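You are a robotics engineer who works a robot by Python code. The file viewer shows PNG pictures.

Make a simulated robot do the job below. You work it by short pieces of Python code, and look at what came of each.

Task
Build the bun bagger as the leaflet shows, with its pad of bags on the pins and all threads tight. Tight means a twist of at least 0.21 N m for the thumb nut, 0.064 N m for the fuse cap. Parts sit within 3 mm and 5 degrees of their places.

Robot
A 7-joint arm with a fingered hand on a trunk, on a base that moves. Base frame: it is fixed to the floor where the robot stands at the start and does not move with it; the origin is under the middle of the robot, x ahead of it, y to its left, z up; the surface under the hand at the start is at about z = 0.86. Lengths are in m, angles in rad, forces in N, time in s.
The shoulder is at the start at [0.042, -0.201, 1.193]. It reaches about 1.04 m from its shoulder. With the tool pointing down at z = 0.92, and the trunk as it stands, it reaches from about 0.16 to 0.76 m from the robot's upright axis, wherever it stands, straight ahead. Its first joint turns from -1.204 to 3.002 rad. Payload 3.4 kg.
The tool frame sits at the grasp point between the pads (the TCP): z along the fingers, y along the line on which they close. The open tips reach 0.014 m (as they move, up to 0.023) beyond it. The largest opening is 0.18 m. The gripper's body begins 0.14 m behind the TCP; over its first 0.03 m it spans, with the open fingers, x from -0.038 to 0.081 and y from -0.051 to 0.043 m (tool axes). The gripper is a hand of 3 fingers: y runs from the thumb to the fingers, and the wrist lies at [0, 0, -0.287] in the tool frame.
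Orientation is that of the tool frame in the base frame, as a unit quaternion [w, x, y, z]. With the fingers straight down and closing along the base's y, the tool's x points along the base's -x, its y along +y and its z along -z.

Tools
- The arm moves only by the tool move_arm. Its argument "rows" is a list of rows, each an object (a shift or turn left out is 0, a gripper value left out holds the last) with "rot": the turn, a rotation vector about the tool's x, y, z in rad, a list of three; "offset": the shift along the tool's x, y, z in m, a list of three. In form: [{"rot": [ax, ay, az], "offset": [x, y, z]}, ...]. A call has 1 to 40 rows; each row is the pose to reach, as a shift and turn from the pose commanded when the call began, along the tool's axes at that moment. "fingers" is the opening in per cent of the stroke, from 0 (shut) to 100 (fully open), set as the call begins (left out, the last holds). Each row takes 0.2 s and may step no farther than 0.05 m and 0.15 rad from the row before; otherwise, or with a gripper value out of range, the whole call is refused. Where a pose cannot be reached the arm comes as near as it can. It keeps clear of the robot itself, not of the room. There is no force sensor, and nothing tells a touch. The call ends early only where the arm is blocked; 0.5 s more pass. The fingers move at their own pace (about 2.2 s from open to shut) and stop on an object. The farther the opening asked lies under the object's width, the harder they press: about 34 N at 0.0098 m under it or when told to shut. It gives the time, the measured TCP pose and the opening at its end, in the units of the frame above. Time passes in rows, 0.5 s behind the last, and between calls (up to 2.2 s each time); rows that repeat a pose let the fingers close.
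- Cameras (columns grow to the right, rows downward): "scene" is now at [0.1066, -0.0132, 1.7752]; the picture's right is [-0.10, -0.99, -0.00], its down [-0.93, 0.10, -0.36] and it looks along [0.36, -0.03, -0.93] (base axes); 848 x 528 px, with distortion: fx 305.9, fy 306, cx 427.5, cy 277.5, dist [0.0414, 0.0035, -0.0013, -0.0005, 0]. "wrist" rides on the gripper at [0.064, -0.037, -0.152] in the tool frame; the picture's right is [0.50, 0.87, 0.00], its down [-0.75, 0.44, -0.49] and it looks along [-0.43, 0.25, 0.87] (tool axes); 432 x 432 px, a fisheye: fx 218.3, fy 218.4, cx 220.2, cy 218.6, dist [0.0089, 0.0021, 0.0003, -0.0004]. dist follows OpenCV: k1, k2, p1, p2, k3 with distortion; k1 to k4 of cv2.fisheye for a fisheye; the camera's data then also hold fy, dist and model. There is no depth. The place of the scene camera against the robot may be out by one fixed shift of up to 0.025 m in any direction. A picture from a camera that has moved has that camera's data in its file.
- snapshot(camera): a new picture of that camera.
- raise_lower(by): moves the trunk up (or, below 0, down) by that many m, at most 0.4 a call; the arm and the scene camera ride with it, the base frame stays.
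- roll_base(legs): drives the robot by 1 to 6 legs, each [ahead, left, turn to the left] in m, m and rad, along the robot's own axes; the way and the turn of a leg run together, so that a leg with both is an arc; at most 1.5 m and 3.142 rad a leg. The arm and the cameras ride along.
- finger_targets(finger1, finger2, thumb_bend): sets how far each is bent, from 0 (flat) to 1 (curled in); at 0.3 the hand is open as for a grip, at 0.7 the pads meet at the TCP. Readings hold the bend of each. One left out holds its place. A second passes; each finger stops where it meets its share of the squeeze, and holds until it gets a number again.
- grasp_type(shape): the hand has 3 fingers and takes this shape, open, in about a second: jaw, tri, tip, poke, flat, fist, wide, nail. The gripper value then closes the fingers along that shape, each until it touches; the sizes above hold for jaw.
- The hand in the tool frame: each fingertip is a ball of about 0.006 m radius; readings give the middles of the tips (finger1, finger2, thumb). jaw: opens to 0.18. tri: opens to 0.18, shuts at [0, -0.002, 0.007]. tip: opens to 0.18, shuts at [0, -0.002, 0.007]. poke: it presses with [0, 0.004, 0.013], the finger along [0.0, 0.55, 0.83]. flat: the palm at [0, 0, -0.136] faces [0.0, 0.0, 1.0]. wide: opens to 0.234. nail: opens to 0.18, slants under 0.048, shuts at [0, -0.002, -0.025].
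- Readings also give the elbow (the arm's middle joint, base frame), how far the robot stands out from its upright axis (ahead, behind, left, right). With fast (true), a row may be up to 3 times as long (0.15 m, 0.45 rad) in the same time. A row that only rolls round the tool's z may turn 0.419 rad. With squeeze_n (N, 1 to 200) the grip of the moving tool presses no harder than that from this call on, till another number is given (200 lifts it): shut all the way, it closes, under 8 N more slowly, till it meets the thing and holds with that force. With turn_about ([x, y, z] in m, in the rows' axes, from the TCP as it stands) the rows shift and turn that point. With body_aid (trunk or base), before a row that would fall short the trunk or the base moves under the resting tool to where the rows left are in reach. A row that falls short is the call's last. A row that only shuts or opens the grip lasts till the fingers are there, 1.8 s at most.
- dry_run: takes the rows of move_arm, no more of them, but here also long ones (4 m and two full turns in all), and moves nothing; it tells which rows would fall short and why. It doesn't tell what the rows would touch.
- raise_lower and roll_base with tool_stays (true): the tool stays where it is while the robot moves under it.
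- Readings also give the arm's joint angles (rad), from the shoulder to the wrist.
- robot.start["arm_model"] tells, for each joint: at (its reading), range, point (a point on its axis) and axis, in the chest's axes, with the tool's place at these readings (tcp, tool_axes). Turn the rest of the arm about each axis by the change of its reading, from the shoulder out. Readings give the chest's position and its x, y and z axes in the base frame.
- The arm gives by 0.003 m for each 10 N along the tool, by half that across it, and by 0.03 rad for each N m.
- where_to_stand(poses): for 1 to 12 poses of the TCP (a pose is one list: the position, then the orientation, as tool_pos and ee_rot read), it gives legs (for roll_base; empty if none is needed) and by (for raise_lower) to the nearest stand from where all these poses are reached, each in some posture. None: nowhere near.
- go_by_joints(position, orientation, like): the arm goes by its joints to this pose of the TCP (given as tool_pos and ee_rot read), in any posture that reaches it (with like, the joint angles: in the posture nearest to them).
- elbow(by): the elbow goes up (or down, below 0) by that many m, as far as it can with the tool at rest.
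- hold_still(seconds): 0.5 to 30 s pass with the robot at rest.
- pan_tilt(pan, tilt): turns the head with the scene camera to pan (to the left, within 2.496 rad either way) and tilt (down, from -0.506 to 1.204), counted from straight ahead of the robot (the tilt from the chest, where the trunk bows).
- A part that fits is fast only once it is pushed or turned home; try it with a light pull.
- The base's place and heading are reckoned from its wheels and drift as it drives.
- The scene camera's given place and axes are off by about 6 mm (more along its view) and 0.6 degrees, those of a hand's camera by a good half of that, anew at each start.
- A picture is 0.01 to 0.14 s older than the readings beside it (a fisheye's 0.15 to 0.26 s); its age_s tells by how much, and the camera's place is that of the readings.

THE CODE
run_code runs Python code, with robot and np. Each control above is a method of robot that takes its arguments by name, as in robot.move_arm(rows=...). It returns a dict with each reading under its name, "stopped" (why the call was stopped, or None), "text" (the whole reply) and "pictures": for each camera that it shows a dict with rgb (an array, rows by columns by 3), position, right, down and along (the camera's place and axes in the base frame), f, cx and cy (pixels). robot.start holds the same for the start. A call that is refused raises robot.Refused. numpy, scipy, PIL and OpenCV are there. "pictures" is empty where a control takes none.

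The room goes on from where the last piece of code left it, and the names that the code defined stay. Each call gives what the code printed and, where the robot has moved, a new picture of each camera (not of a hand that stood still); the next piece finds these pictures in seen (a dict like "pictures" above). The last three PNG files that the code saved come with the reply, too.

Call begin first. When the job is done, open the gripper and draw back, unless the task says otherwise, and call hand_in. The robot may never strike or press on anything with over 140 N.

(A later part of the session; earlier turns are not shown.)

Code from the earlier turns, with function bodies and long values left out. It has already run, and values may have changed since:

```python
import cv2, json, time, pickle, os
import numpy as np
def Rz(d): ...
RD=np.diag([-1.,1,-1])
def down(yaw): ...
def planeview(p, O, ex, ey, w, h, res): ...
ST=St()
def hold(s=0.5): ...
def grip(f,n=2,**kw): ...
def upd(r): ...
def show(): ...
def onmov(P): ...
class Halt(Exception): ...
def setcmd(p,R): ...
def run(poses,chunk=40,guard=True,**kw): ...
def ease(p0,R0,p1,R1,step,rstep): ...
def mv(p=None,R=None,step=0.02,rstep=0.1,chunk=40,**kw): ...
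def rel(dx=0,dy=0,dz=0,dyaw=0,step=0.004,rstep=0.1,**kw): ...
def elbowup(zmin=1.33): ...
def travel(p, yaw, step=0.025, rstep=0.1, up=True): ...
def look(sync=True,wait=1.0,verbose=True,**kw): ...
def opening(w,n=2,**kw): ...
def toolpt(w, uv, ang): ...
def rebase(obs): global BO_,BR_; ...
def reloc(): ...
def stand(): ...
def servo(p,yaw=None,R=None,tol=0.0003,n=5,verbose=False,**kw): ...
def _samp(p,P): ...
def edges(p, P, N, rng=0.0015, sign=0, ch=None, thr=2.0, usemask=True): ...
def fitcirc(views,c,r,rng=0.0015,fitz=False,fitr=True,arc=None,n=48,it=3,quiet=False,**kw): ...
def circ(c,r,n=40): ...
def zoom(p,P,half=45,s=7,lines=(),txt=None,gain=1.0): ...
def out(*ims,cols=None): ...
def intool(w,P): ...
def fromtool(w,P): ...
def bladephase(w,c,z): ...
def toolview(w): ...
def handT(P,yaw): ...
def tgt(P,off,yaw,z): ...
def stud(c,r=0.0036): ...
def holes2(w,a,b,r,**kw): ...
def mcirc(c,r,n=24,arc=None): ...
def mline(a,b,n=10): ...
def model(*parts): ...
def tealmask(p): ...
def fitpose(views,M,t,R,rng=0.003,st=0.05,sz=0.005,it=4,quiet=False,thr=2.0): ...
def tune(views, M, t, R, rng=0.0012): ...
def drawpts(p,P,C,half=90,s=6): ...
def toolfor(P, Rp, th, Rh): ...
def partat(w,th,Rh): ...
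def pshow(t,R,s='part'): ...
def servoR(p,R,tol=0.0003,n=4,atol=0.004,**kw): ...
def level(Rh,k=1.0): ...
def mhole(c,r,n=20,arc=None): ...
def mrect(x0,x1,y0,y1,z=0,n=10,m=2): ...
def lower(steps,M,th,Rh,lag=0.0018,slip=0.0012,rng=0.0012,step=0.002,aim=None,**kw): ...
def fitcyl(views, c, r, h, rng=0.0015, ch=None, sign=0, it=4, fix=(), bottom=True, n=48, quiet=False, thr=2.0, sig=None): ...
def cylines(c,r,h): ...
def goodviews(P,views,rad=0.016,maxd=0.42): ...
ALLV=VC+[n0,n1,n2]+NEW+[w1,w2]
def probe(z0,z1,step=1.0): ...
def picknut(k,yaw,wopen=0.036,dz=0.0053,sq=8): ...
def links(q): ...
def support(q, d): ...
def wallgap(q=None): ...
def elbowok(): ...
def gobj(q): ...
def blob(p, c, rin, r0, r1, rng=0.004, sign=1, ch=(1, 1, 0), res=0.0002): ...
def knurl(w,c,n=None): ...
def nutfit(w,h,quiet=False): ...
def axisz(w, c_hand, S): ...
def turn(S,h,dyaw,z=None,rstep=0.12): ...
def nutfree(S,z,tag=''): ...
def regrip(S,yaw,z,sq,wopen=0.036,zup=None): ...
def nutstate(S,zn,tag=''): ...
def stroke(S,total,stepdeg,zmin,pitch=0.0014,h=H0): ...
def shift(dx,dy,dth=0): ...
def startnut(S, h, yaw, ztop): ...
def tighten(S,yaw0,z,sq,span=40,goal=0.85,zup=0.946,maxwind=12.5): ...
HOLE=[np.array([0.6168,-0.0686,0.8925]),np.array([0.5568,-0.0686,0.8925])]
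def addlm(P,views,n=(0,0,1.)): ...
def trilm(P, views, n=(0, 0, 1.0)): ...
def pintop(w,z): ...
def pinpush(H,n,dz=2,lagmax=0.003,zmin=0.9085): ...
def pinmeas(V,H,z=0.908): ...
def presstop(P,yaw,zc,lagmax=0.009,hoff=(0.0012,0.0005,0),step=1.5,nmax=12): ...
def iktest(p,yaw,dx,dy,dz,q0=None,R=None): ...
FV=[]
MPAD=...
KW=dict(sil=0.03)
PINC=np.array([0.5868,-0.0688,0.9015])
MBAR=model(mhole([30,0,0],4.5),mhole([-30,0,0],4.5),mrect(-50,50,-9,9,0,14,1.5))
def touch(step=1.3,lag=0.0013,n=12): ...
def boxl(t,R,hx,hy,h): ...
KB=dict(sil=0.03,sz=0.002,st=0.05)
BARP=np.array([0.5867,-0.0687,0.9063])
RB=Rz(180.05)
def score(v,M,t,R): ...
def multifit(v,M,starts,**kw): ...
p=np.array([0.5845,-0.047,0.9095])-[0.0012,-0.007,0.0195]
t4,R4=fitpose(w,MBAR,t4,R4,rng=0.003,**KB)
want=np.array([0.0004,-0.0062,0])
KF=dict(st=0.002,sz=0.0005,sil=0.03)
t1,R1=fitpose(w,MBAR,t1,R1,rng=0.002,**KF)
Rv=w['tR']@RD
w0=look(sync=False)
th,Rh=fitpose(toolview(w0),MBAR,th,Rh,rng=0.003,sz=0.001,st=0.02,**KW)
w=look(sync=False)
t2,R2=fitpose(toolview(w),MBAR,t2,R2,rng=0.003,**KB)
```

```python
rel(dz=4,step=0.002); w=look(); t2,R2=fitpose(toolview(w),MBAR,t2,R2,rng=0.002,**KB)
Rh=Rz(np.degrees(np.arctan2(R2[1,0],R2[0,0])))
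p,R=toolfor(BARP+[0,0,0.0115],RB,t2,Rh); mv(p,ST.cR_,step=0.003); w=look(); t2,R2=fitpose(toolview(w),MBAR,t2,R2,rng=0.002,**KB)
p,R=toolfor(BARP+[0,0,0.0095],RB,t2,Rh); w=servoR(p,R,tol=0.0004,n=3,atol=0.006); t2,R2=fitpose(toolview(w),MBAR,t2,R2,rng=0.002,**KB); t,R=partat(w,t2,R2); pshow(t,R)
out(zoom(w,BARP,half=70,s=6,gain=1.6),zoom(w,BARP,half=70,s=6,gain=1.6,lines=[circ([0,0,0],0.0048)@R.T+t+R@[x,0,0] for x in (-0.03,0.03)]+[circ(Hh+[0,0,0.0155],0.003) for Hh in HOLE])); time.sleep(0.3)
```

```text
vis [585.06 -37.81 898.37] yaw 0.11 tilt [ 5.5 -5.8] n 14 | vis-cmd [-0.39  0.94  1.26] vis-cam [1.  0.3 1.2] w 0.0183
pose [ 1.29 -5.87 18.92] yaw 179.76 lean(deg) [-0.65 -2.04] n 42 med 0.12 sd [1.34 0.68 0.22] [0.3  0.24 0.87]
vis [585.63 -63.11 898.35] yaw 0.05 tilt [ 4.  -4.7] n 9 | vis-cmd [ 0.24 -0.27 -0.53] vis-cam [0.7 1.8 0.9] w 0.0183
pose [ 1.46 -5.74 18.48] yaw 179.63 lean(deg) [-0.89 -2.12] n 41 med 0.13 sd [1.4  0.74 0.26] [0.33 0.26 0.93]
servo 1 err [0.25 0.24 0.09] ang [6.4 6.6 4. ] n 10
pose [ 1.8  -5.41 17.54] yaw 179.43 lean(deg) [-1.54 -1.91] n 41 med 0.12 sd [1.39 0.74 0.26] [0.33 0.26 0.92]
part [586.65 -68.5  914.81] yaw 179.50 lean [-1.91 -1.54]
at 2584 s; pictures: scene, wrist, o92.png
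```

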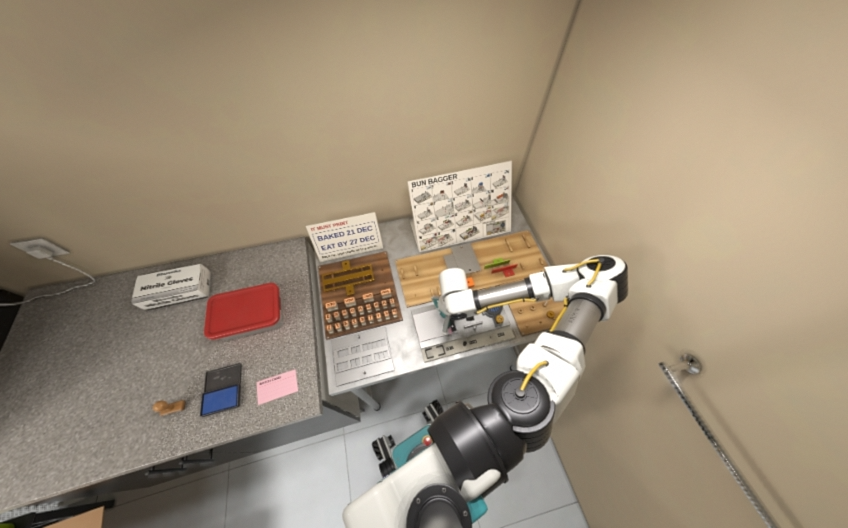

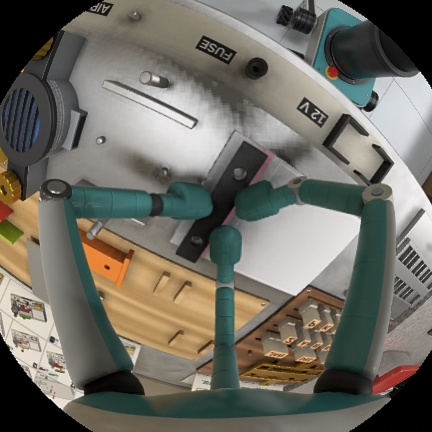

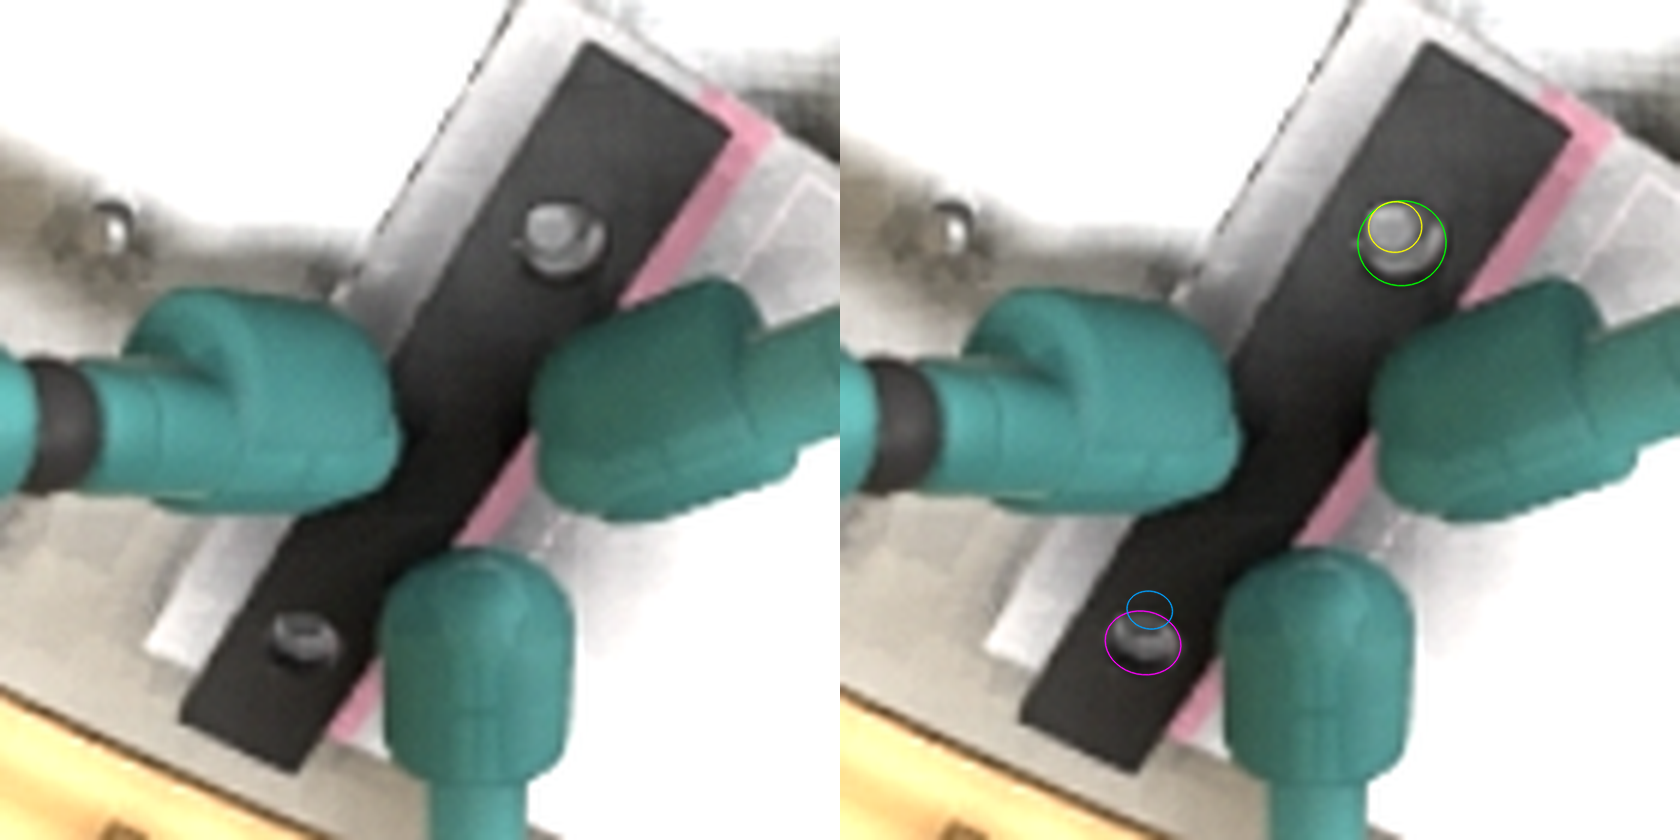

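```python
rel(dx=0.7,dy=0.4,dz=-1.5,dyaw=0.4,step=0.002); t2=np.array([0.0009,-0.0061,0.020]); R2=Rz(179.6); ims=[]
for k in range(6):
    w=look(sync=False,verbose=False,wait=0.7); a,b=fitpose(toolview(w),MBAR,t2,R2,rng=0.002,quiet=True,sil=0.03,sz=0.001,st=0.05); L=w['tp'][2]-ST.cp_[2]
    print('z %.1f lag %.1f w %.4f'%(w['tp'][2]*1000,L*1000,ST.w),(a*1000).round(1),end=' '); pshow(*partat(w,a,b)); ims.append(zoom(w,BARP,half=60,s=4,gain=1.5))
    if L>0.002 or k==5 or np.linalg.norm(a-t2)>0.003: break
    rel(dz=-2,step=0.002)
out(*ims,cols=3); time.sleep(0.3)
```

```text
z 895.5 lag -0.2 w 0.0183 [ 1.2 -5.9 19.4] part [586.65 -68.52 914.97] yaw -179.55 lean [-0.38 -0.55]
z 893.4 lag -0.3 w 0.0183 [ 1.3 -5.5 19.4] part [587.37 -68.51 912.79] yaw 179.22 lean [0.26 0.03]
z 891.9 lag 0.1 w 0.0169 [ 2.3 -6.7 19.3] part [587.46 -69.41 911.21] yaw -178.93 lean [2.67 2.38]
z 889.5 lag -0.2 w 0.0169 [ 0.8 -6.  18.3] part [586.34 -69.33 907.85] yaw -179.97 lean [1.43 0.94]
z 888.0 lag 0.3 w 0.0169 [ 0.6 -6.3 18.6] part [586.67 -69.08 906.63] yaw -179.96 lean [0.95 0.87]
z 887.4 lag 1.7 w 0.0176 [ 0.8 -6.3 18.9] part [586.64 -68.89 906.34] yaw 179.86 lean [0.12 2.13]
at 2592 s; pictures: scene, wrist, o93.png
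```

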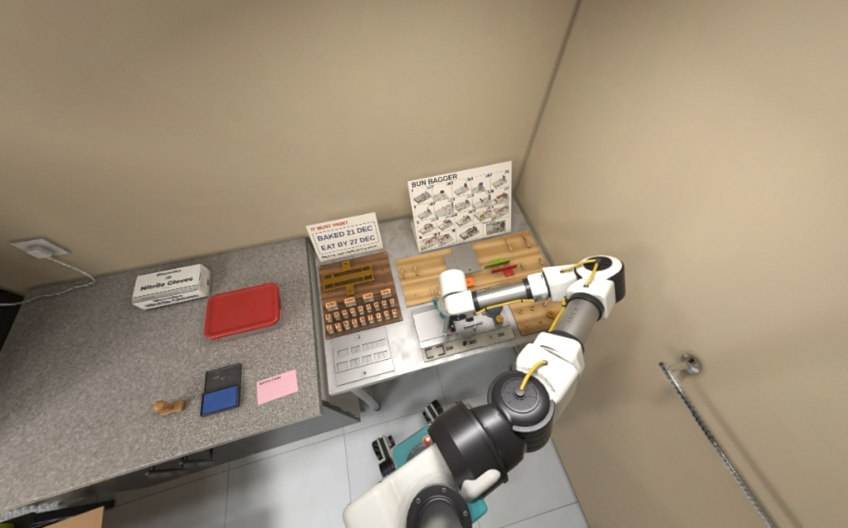

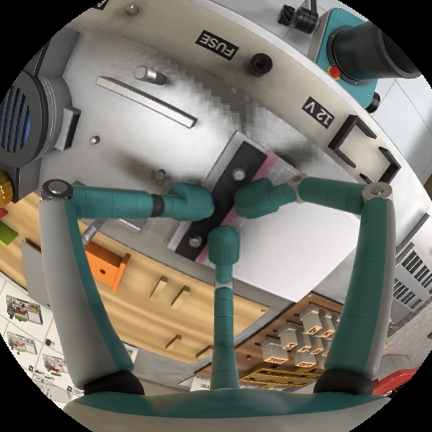

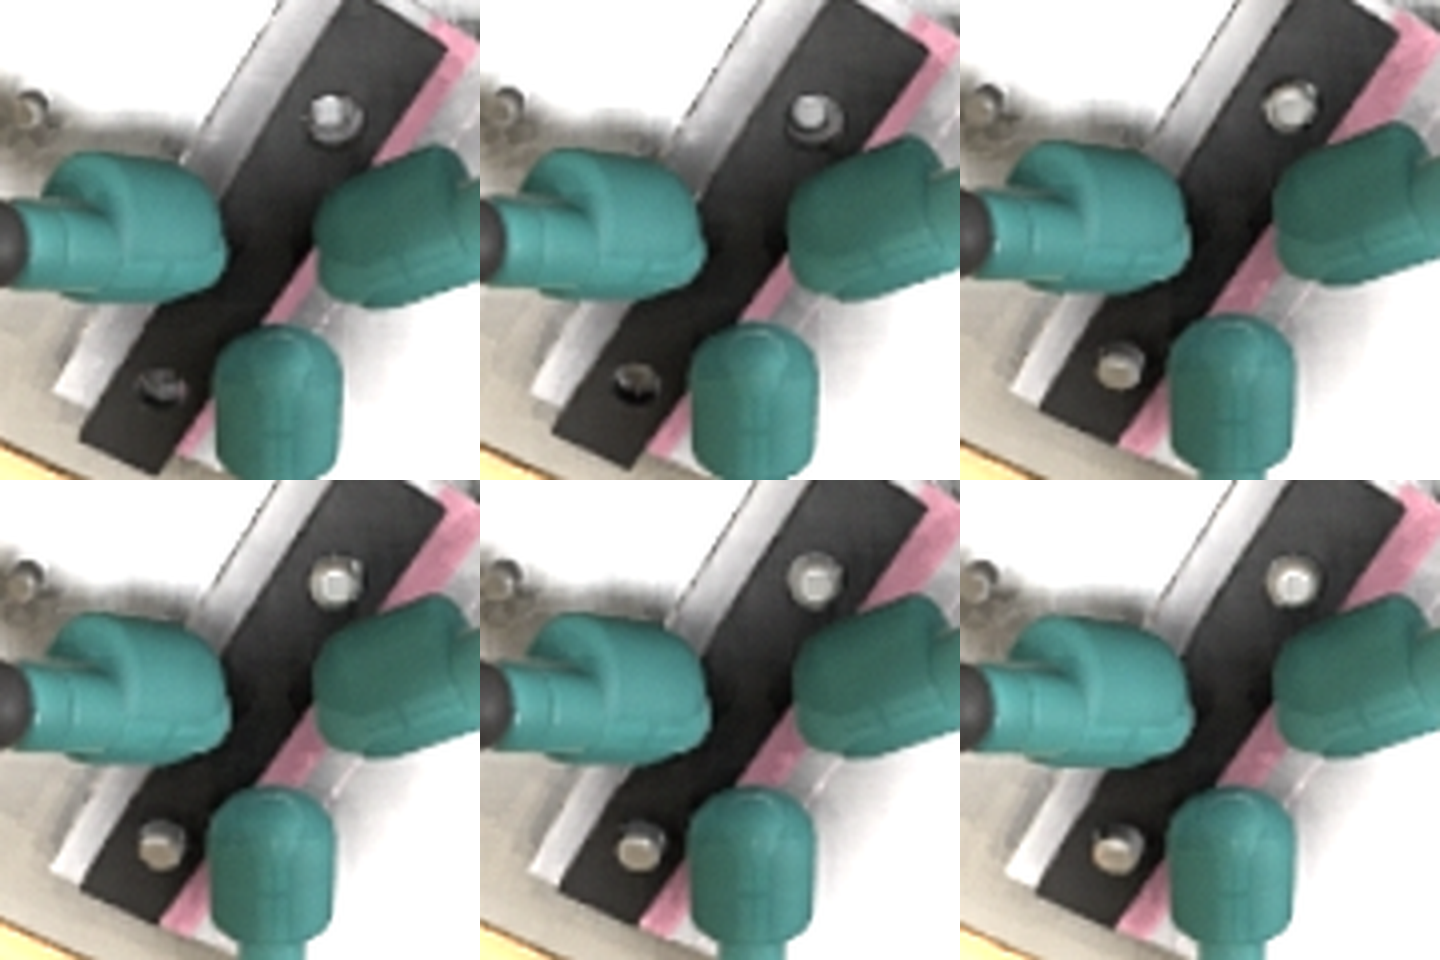

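```python
rel(dz=1.5); opening(0.034,n=1); hold(0.5); rel(dz=15,step=0.005); mv([0.587,-0.065,0.965],step=0.012)
upd(robot.grasp_type(shape='jaw')); opening(0.02,n=2,squeeze_n=15); grip(0,n=1,squeeze_n=15); hold(0.5)
for x in (0.6015,0.572):
    travel([x,-0.0688,0.935],-30); w=look()
    w=presstop(np.array([x,-0.0688,0.9062]),-30,0.9205,lagmax=0.0055,step=1.7,nmax=9); print(ST.tips*1000)
mv([0.587,-0.066,0.955],step=0.01); opening(0.13,n=2)
V=[]
for p,y in (([0.587,-0.06,0.945],-30),([0.587,-0.06,0.945],60),([0.587,-0.07,0.945],-120)):
    travel(p,y); V.append(look())
tB,RB_=fitpose(V,MBAR,BARP,Rz(180),rng=0.002,**KW); tP,RP=fitpose(V,(MPAD[0][40:],MPAD[1][40:]),PINC,np.eye(3),rng=0.0015,**KW)
out(*[zoom(v,BARP,half=65,s=4) for v in V]); time.sleep(0.3)
```

```text
vis [601.1  -69.19 935.15] yaw -29.89 tilt [-5.2 -1. ] n 25 | vis-cmd [-0.4  -0.39  0.15] vis-cam [-0.1  0.4  0.2] w 0.0001
servo 2 err [-0.17  0.09  0.56] ang [ 0.5 -5.3 -1.8] n 25
(z,lag,w,n) [(922.6, 0.4, 0.1, 26), (921.2, 0.6, 0.1, 25), (919.8, 0.9, 0.1, 22), (919.4, 2.3, 0.1, 21), (919.3, 3.9, 0.1, 26), (919.2, 5.5, 0.1, 25), (919.1, 7.1, 0.1, 26)]
[[ 4.1  3.2  7.3]
 [-3.6  4.3  7.1]
 [ 0.  -3.3  7.4]]
vis [571.58 -67.82 935.94] yaw -29.91 tilt [3.5 5.2] n 19 | vis-cmd [-0.42  0.98  0.94] vis-cam [0.2 1.2 0.1] w 0.0001
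servo 2 err [ 0.42 -0.39  0.67] ang [-6.1  4.1 -2.2] n 20
(z,lag,w,n) [(922.7, 0.5, 0.1, 19), (920.3, -0.1, 0.1, 17), (919.3, 0.6, 0.1, 18), (919.1, 2.1, 0.1, 18), (919.1, 3.7, 0.1, 19), (919.0, 5.4, 0.1, 19), (919.0, 7.0, 0.1, 18)]
[[ 4.1  3.2  7.3]
 [-3.7  3.5  7.1]
 [ 0.  -3.3  7.4]]
vis [586.41 -59.99 945.29] yaw -30.36 tilt [-1.1 -2.7] n 16 | vis-cmd [-0.59  0.01  0.29] vis-cam [-0.4  0.8  0.4] w 0.1303
vis [587.08 -60.92 945.88] yaw 60.31 tilt [-1.   1.9] n 29 | vis-cmd [ 0.08 -0.92  0.88] vis-cam [ 1.4 -0.   0.8] w 0.1303
vis [588.23 -69.61 943.58] yaw -120.22 tilt [-0.3 -0.9] n 16 | vis-cmd [ 1.23  0.39 -1.42] vis-cam [1.4 1.8 0.2] w 0.1303
pose [587.32 -68.55 904.99] yaw 179.88 lean(deg) [-0.09 -0.55] n 156 med 0.11 sd [1.19 0.32 0.1 ] [0.09 0.06 0.13]
pose [587.11 -68.69 899.94] yaw 0.07 lean(deg) [ 0.06 -0.25] n 134 med 0.20 sd [0.18 0.27 0.08] [0.13 0.09 0.26]
at 2656 s; pictures: scene, wrist, o94.png
```

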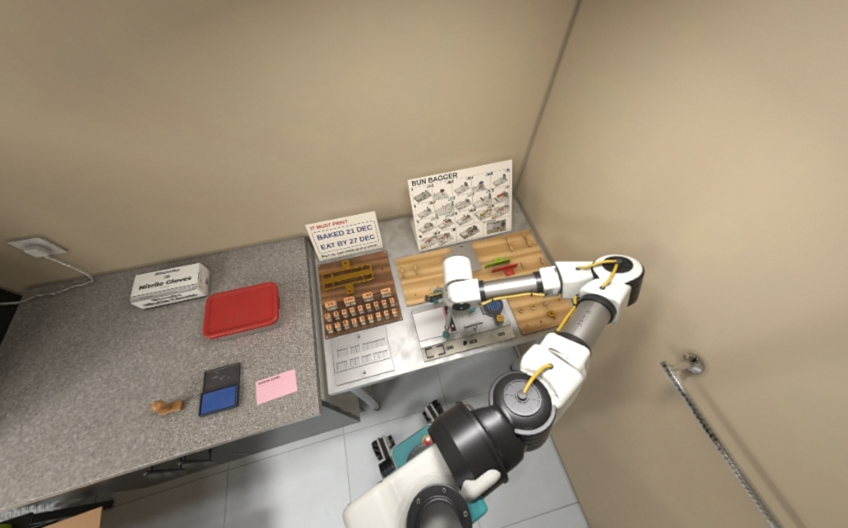

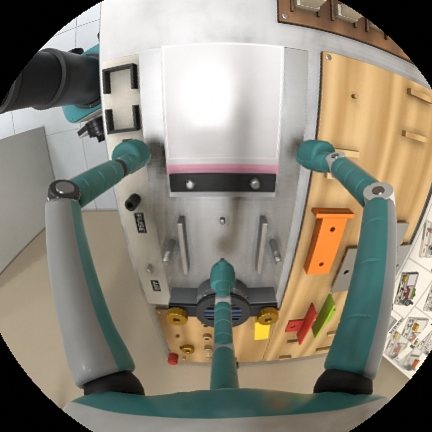

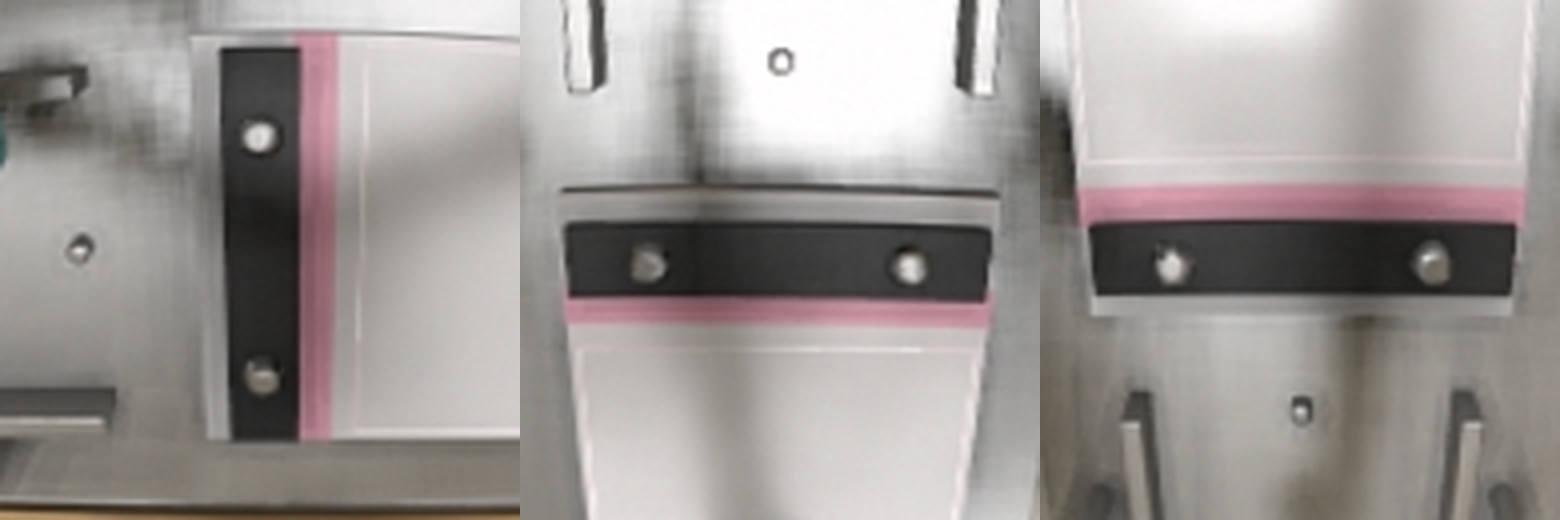

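View /workdir/panel10.png

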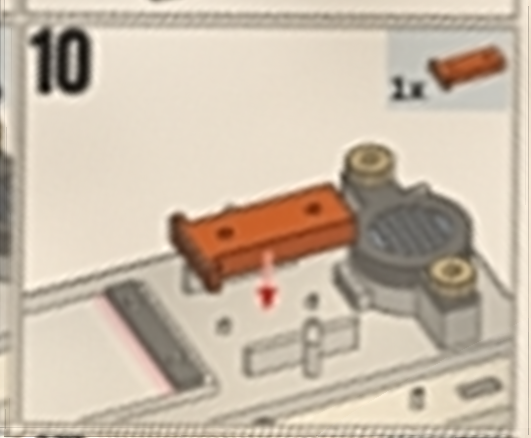

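View /workdir/panel11.png

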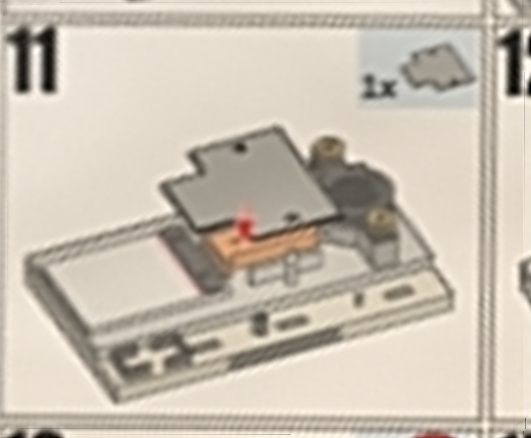

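View /workdir/panel12.png

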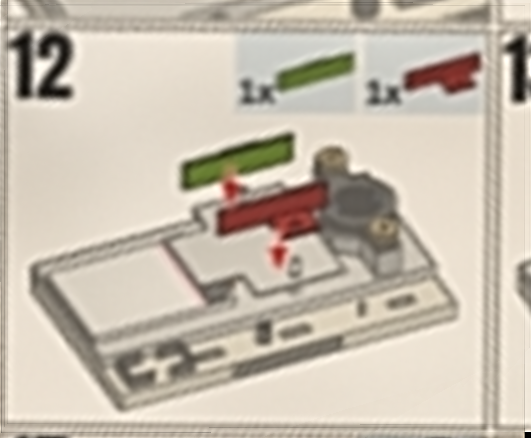

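```python
def ruled(v,O,R,x0,x1,y0,y1,z=0,res=0.25,st=10,gain=1.0):
    # level cut through O+z; picture right = -y, down = -x (mm)
    a=planeview(v,np.array(O)+R@np.array([x1,y1,z])/1000,R@[0,-1,0],R@[-1,0,0],(y1-y0)/1000,(x1-x0)/1000,res/1000); a=np.clip(a*gain,0,255).astype(np.uint8).copy()
    for y in range(int(np.ceil(y0/st))*st,int(y1)+1,st):
        u=int((y1-y)/res); cv2.line(a,(u,0),(u,18),(255,0,255),1); cv2.putText(a,str(y),(u+2,12),0,0.35,(0,0,255),1)
        for x in range(int(np.ceil(x0/st))*st,int(x1)+1,st): cv2.circle(a,(u,int((x1-x)/res)),1,(255,0,255),-1)
    for x in range(int(np.ceil(x0/st))*st,int(x1)+1,st): u=int((x1-x)/res); cv2.putText(a,str(x),(0,u-2),0,0.35,(0,0,255),1)
    return a
VD=[tealmask(v) for v in FV[:5]]
ca,ra=fitcirc(VD,[0.7241,-0.133,0.8864],0.0033,fitz=True,sign=1); cb,rb=fitcirc(VD,[0.7237,-0.1897,0.8864],0.0033,fitz=True,sign=1)
DC0=(ca+cb)/2; DR0=Rz(np.degrees(np.arctan2(-(ca[0]-cb[0]),ca[1]-cb[1]))); pshow(DC0,DR0)
out(*[ruled(v,DC0,DR0,-45,45,-65,65,res=0.2) for v in (FV[0],FV[1],FV[3],V[2])],ruled(V[1],[0.5873,-0.1428,0.9005],np.eye(3),-45,45,-65,65,res=0.2),ruled(V[0],[0.5873,-0.1428,0.9005],np.eye(3),-45,45,-65,65,res=0.2),cols=2); time.sleep(0.3)
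```

```text
circ [ 724.21 -133.12  886.73] d 7.13 n 240 med 0.10
circ [ 723.92 -189.86  886.1 ] d 7.15 n 192 med 0.10
part [ 724.07 -161.49  886.42] yaw -0.29 lean [ 0. -0.]
at 2656 s; pictures: o95.png
```

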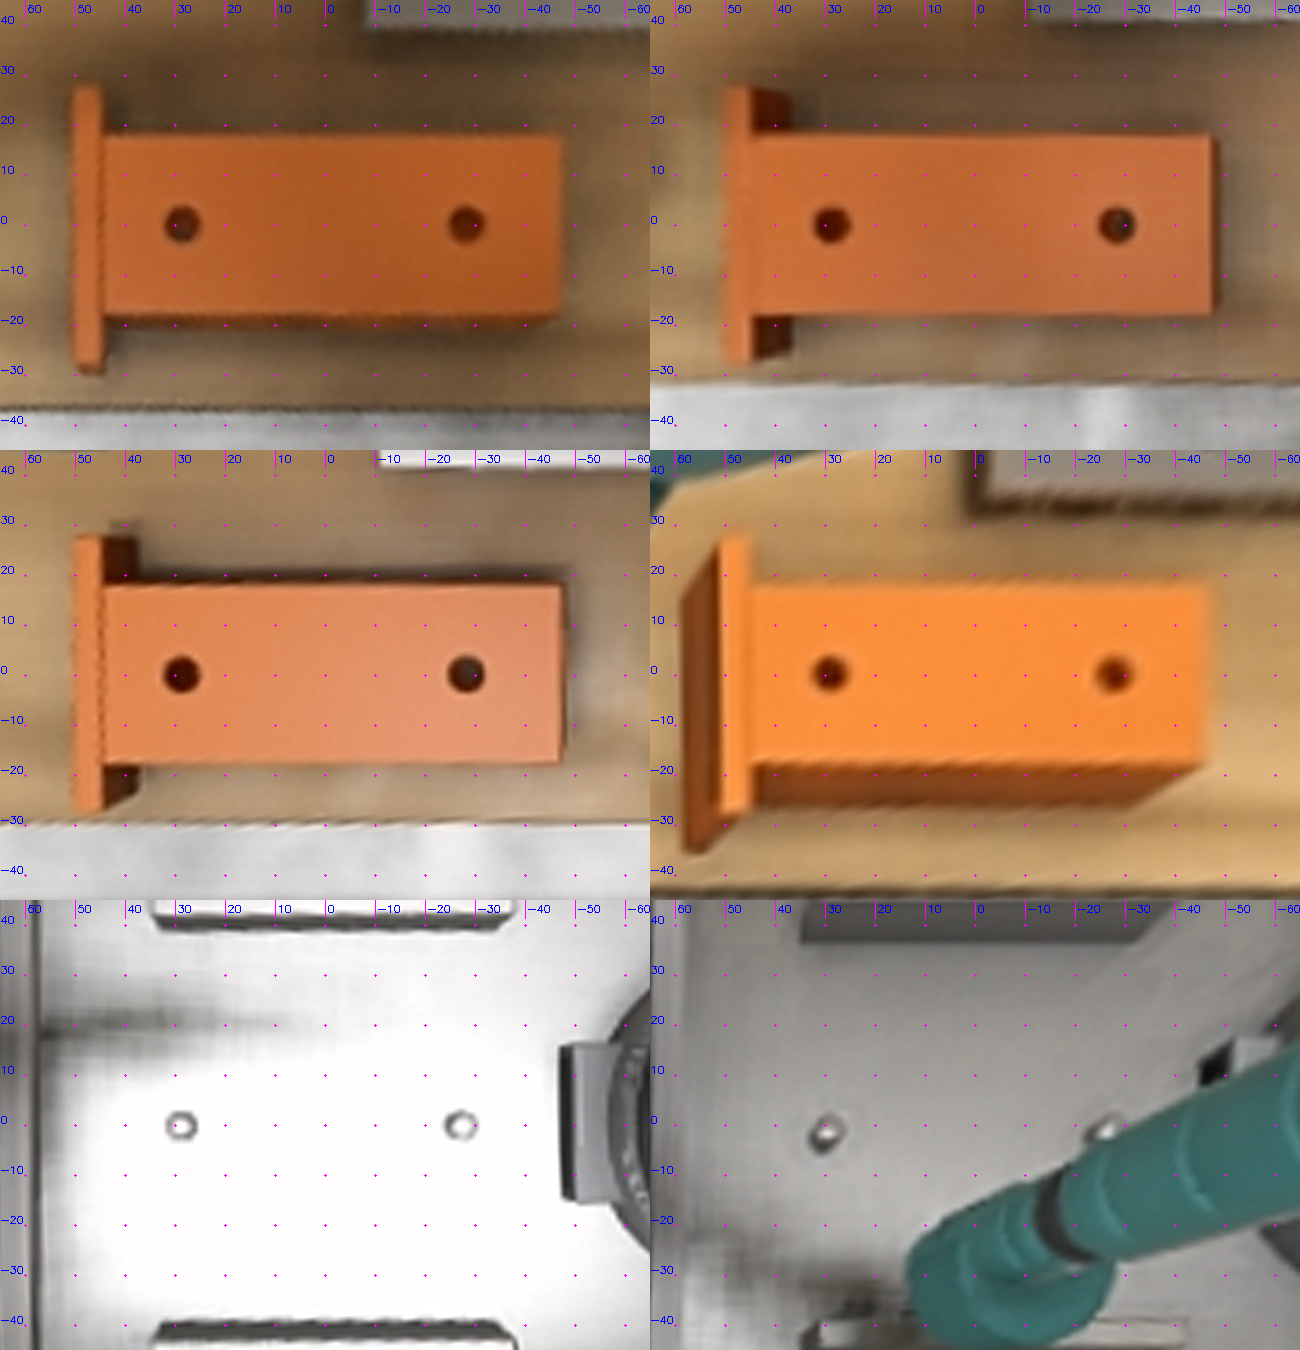

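```python
MDU=model(mhole([0,28.35,0],3.57),mhole([0,-28.35,0],3.57),mline([18,-45,0],[18,42,0],14),mline([-18,42,0],[-18,-45,0],14),mline([-16,-47.5,0],[16,-47.5,0],10),mline([26,50.2,0],[-26,50.2,0],12),mline([28,45.5,0],[28,49,0],3),mline([-28,49,0],[-28,45.5,0],3),mline([19.5,44.4,0],[26.5,44.4,0],4),mline([-26.5,44.4,0],[-19.5,44.4,0],4))
DC0,DR0=fitpose(FV[:5],MDU,DC0,DR0,rng=0.0015,**KW)
def pickpart(M,t,R,want,yaw,wopen,zsafe=0.97,zpre=0.02):
    # want: the part's origin in the tool view frame at the grip
    opening(wopen,n=1); p=t-Rz(yaw)@want
    travel([ST.cp_[0],ST.cp_[1],max(zsafe,ST.cp_[2])],ST.yaw); travel([p[0],p[1],zsafe],yaw); w=look(verbose=False)
    mv(p+[0,0,zpre+0.008],step=0.012); w=look(); t,R=fitpose(w,M,t,R,rng=0.003,st=0.002,sz=0.0003,**KW)
    p=t-Rz(yaw)@want; w=servoR(p+[0,0,zpre],down(yaw),tol=0.0007,n=2,atol=0.015)
    mv(p,step=0.005); w=servoR(p,down(yaw),tol=0.0006,n=2,atol=0.015); t,R=fitpose(w,M,t,R,rng=0.002,st=0.002,sz=0.0003,**KW)
    Rv=w['tR']@RD; th=Rv.T@(t-w['tp']); Rh=Rv.T@R; pshow(th,Rh,'before'); return w,th,Rh
def closelift(M,th,Rh,wask,sq,up=14,half=110,s=4):
    opening(wask,n=1,squeeze_n=sq); hold(1.5); print(ST.w,(ST.tips*1000).round(1).tolist())
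    w0=look(sync=False,verbose=False); th,Rh=fitpose(toolview(w0),M,th,Rh,rng=0.004,sz=0.0005,st=0.01,**KW)
    rel(dz=up*0.4,step=0.002); rel(dz=up*0.6,step=0.004); w=look(); t2,R2=fitpose(toolview(w),M,th,Rh,rng=0.003,sz=0.001,st=0.03,**KW); print(ST.w)
    out(*[drawpts(toolview(v),M[0]@b.T+a,a,half=half,s=s) for v,a,b in ((w0,th,Rh),(w,t2,R2))]); time.sleep(0.3); return w,t2,R2
w,th,Rh=pickpart(MDU,DC0,DR0,np.array([-0.002,-0.0075,-0.0025]),-90.3,0.065)
w,th,Rh=closelift(MDU,th,Rh,0.045,12)
```

```text
pose [ 724.06 -161.45  885.99] yaw -0.20 lean(deg) [-0.25 -0.1 ] n 266 med 0.22 sd [0.2  0.45 0.09] [0.05 0.06 0.12]
vis [ 729.82 -163.61  915.33] yaw -90.32 tilt [ 2.2 -3.4] n 33 | vis-cmd [-1.73 -0.12 -1.16] vis-cam [-0.6  0.6  0.1] w 0.0654
pose [ 723.86 -161.44  886.16] yaw -0.28 lean(deg) [-0.25 -0.09] n 58 med 0.22 sd [0.11 0.11 0.16] [0.1  0.11 0.24]
servo 1 err [-0.46 -0.31  0.85] ang [2.3 2.2 0.5] n 35
servo 2 err [-1.12 -0.11 -0.32] ang [2.7 0.8 1.5] n 25
pose [ 724.19 -161.17  886.39] yaw -0.34 lean(deg) [-0.25 -0.07] n 49 med 0.14 sd [0.11 0.11 0.15] [0.09 0.12 0.22]
before [-2.15 -8.29 -2.57] yaw 90.04 lean [ 0.23 -0.2 ]
0.046 [[21.8, 11.8, 7.0], [-22.0, 12.9, 7.2], [-0.7, -31.4, 6.7]]
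pose [-2.15 -9.71 -2.2 ] yaw 90.20 lean(deg) [-0.13 -0.1 ] n 50 med 0.20 sd [0.49 0.32 0.15] [0.12 0.11 0.32]
vis [ 733.25 -164.16  902.2 ] yaw -90.34 tilt [ 2.1 -2.6] n 32 | vis-cmd [ 0.78 -0.79 -0.78] vis-cam [-1.   1.   0.7] w 0.0465
pose [-2.4  -9.84 -1.8 ] yaw 90.16 lean(deg) [-0.39  0.42] n 48 med 0.16 sd [0.92 0.48 0.16] [0.13 0.13 0.48]
0.0465
at 2680 s; pictures: scene, wrist, o96.png
```

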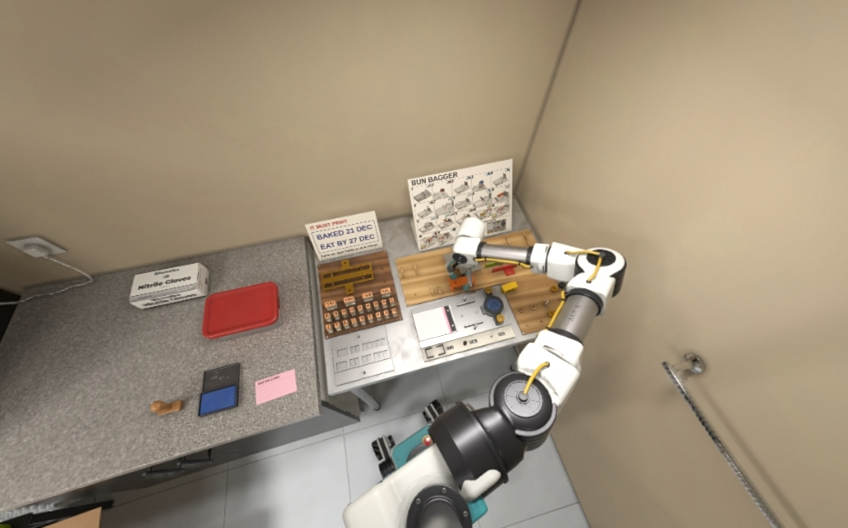

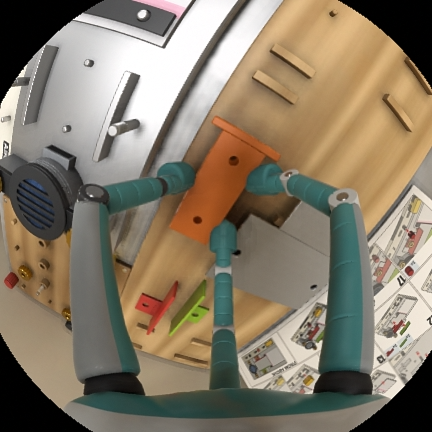

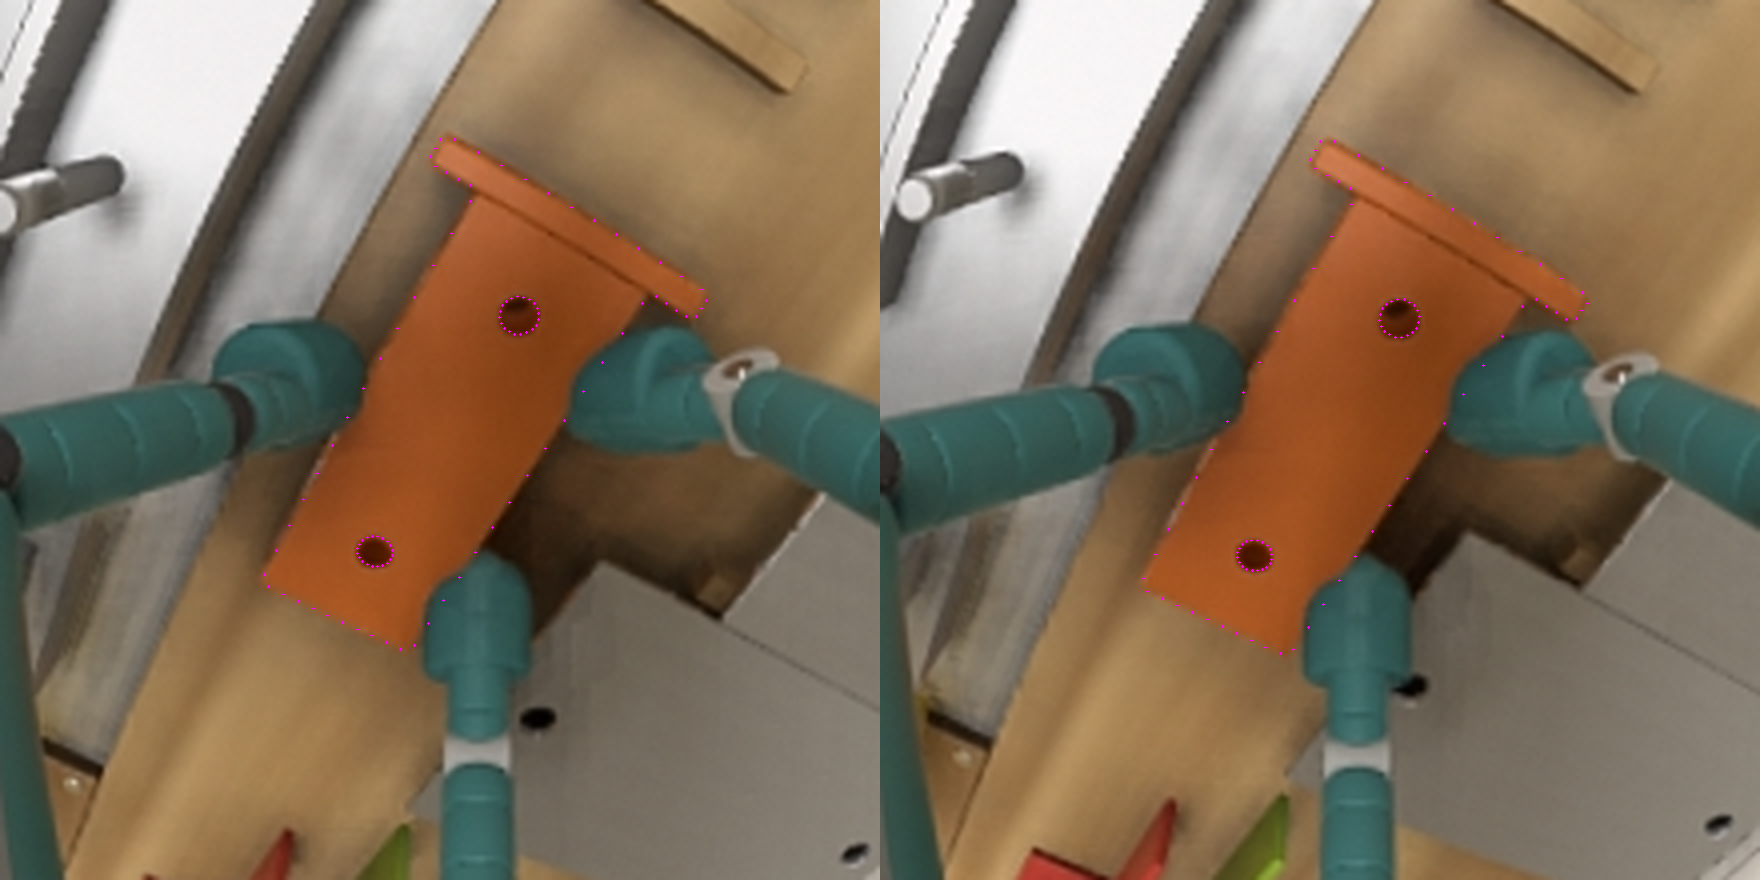

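```python
pg=[fitcyl(V+goodviews(np.array([0.5873,y,0.9005]),ALLV,0.008,0.27)[:8],[0.5873,y,0.9005],0.003,0.008,fix='rh')[0] for y in (-0.1145,-0.171)]
DUT=np.array([0.5873,-0.14275,0.9102]); RB=Rz(0.1)
th=np.array([-0.0023,-0.0098,-0.0022]); Rh=Rz(90.17); KD=dict(sz=0.0007,st=0.01,sil=0.03)
travel([ST.cp_[0],ST.cp_[1],0.965],ST.yaw,step=0.012); p,R=toolfor(DUT+[0,0.004,0.052],RB,th,Rh); travel(p,-90.1,step=0.015); w=look(); t2,R2=fitpose(toolview(w),MDU,th,Rh,rng=0.002,**KD)
p,R=toolfor(DUT+[0,0.003,0.023],RB,th,Rh); mv(p,R,step=0.006); w=servoR(p,R,tol=0.0006,n=2,atol=0.006); t2,R2=fitpose(toolview(w),MDU,th,Rh,rng=0.002,**KD); pshow(*partat(w,t2,R2)); show()
out(zoom(w,DUT,half=100,s=5)); time.sleep(0.3)
```

```text
cyl [ 586.84 -113.93  900.61] d 5.98 h 8.00 n 355 med 0.21 sd [0.04 0.04 0.17 0.01 0.01]
cyl [ 587.02 -170.81  901.18] d 5.97 h 8.00 n 383 med 0.17 sd [0.04 0.04 0.15 0.01 0.01]
vis [ 595.56 -141.96  964.59] yaw -90.09 tilt [-2.7 -1.4] n 17 | vis-cmd [-1.54 -0.9   0.19] vis-cam [0.  2.  0.6] w 0.0464
pose [-2.09 -9.73 -2.3 ] yaw 90.04 lean(deg) [-0.42  0.1 ] n 50 med 0.14 sd [0.49 0.32 0.14] [0.13 0.11 0.35]
servo 0 err [-0.04 -0.29 -0.09] ang [2.  3.4 0.1] n 11
pose [-1.9  -9.69 -2.54] yaw 90.06 lean(deg) [-0.37  0.11] n 50 med 0.14 sd [0.49 0.31 0.13] [0.12 0.1  0.33]
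part [ 587.46 -139.86  932.91] yaw -0.02 lean [-0.09  0.49]
p [ 598.4 -144.7  935.7] yaw -90.2 z [ 0.001 -0.004 -1.   ] w 0.0464 q [ 1.32  1.52 -1.76  2.35  1.24 -1.28  1.16] elb [ 0.367 -0.404  1.342] trunk [-0.468, 0.075] t 2688.6
at 2689 s; pictures: scene, wrist, o97.png
```

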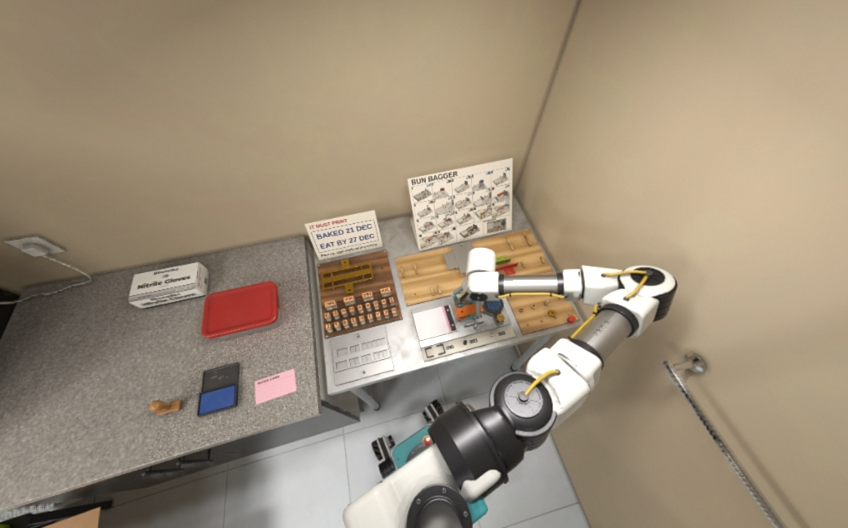

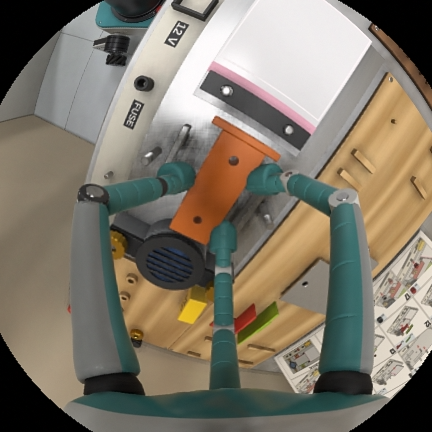

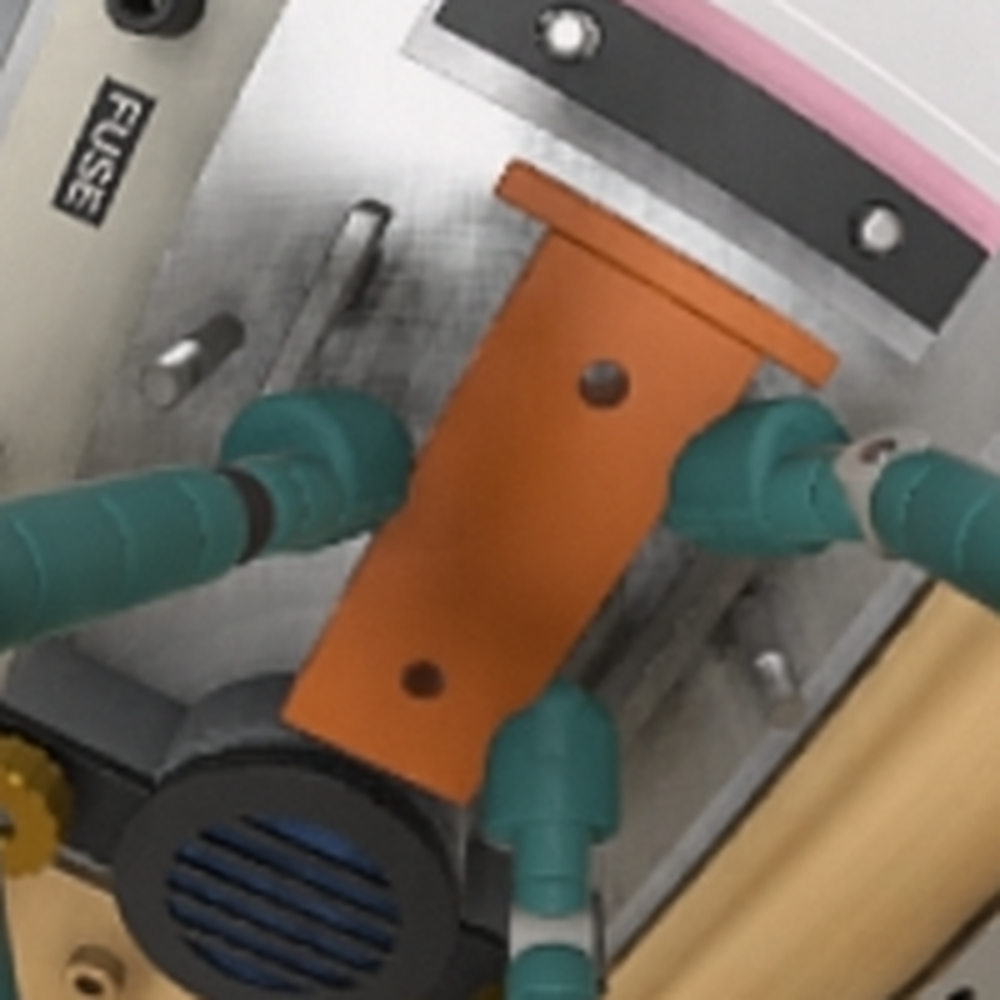

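```python
DUT=np.array([0.58705,-0.14245,0.9102]); th=np.array([-0.0021,-0.00972,-0.0023]); Rh=Rz(90.07)
p,R=toolfor(DUT+[0,0.002,0.012],RB,th,Rh); mv(p,R,step=0.003); w=look()
p,R=toolfor(DUT+[0,0.0002,0.0108],RB,th,Rh); w=servoR(p,R,tol=0.0003,n=5,atol=0.006); t2,R2=fitpose(toolview(w),MDU,th,Rh,rng=0.002,**KD); pshow(*partat(w,t2,R2))
w,t2,R2=lower([1.7,1.7,1.7,2,2,1.5,1.5],MDU,t2,R2,lag=0.0022,**KD)
out(zoom(w,DUT,half=100,s=5)); time.sleep(0.3)
```

```text
vis [ 597.41 -142.66  924.44] yaw -90.08 tilt [ 3.  -2.7] n 11 | vis-cmd [ 0.64 -0.11 -0.06] vis-cam [0.1 1.3 0.5] w 0.0464
servo 3 err [-0.09 -0.06 -0.38] ang [2.2 2.1 2. ] n 12
pose [-1.86 -9.63 -2.55] yaw 90.08 lean(deg) [-0.26  0.12] n 50 med 0.12 sd [0.49 0.31 0.13] [0.12 0.1  0.34]
part [ 587.24 -142.41  921.11] yaw 0.00 lean [-0.    0.39]
lag -0.8 z 921.2 inhand [ 0.  -0.  -0.1] part [ 587.44 -142.99  918.57] yaw -0.06 lean [0.07 0.47]
lag -0.2 z 920.0 inhand [-0.  -0.  -0.1] part [ 587.16 -142.26  917.3 ] yaw -0.05 lean [0.11 0.84]
lag -0.7 z 917.9 inhand [-0.  -0.  -0.1] part [ 587.02 -142.26  915.21] yaw -0.04 lean [0.19 0.68]
lag -1.0 z 915.6 inhand [-0.2  0.9 -0.9] part [ 587.6  -141.95  912.13] yaw 0.23 lean [0.59 0.82]
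contact
at 2702 s; pictures: scene, wrist, o98.png
```

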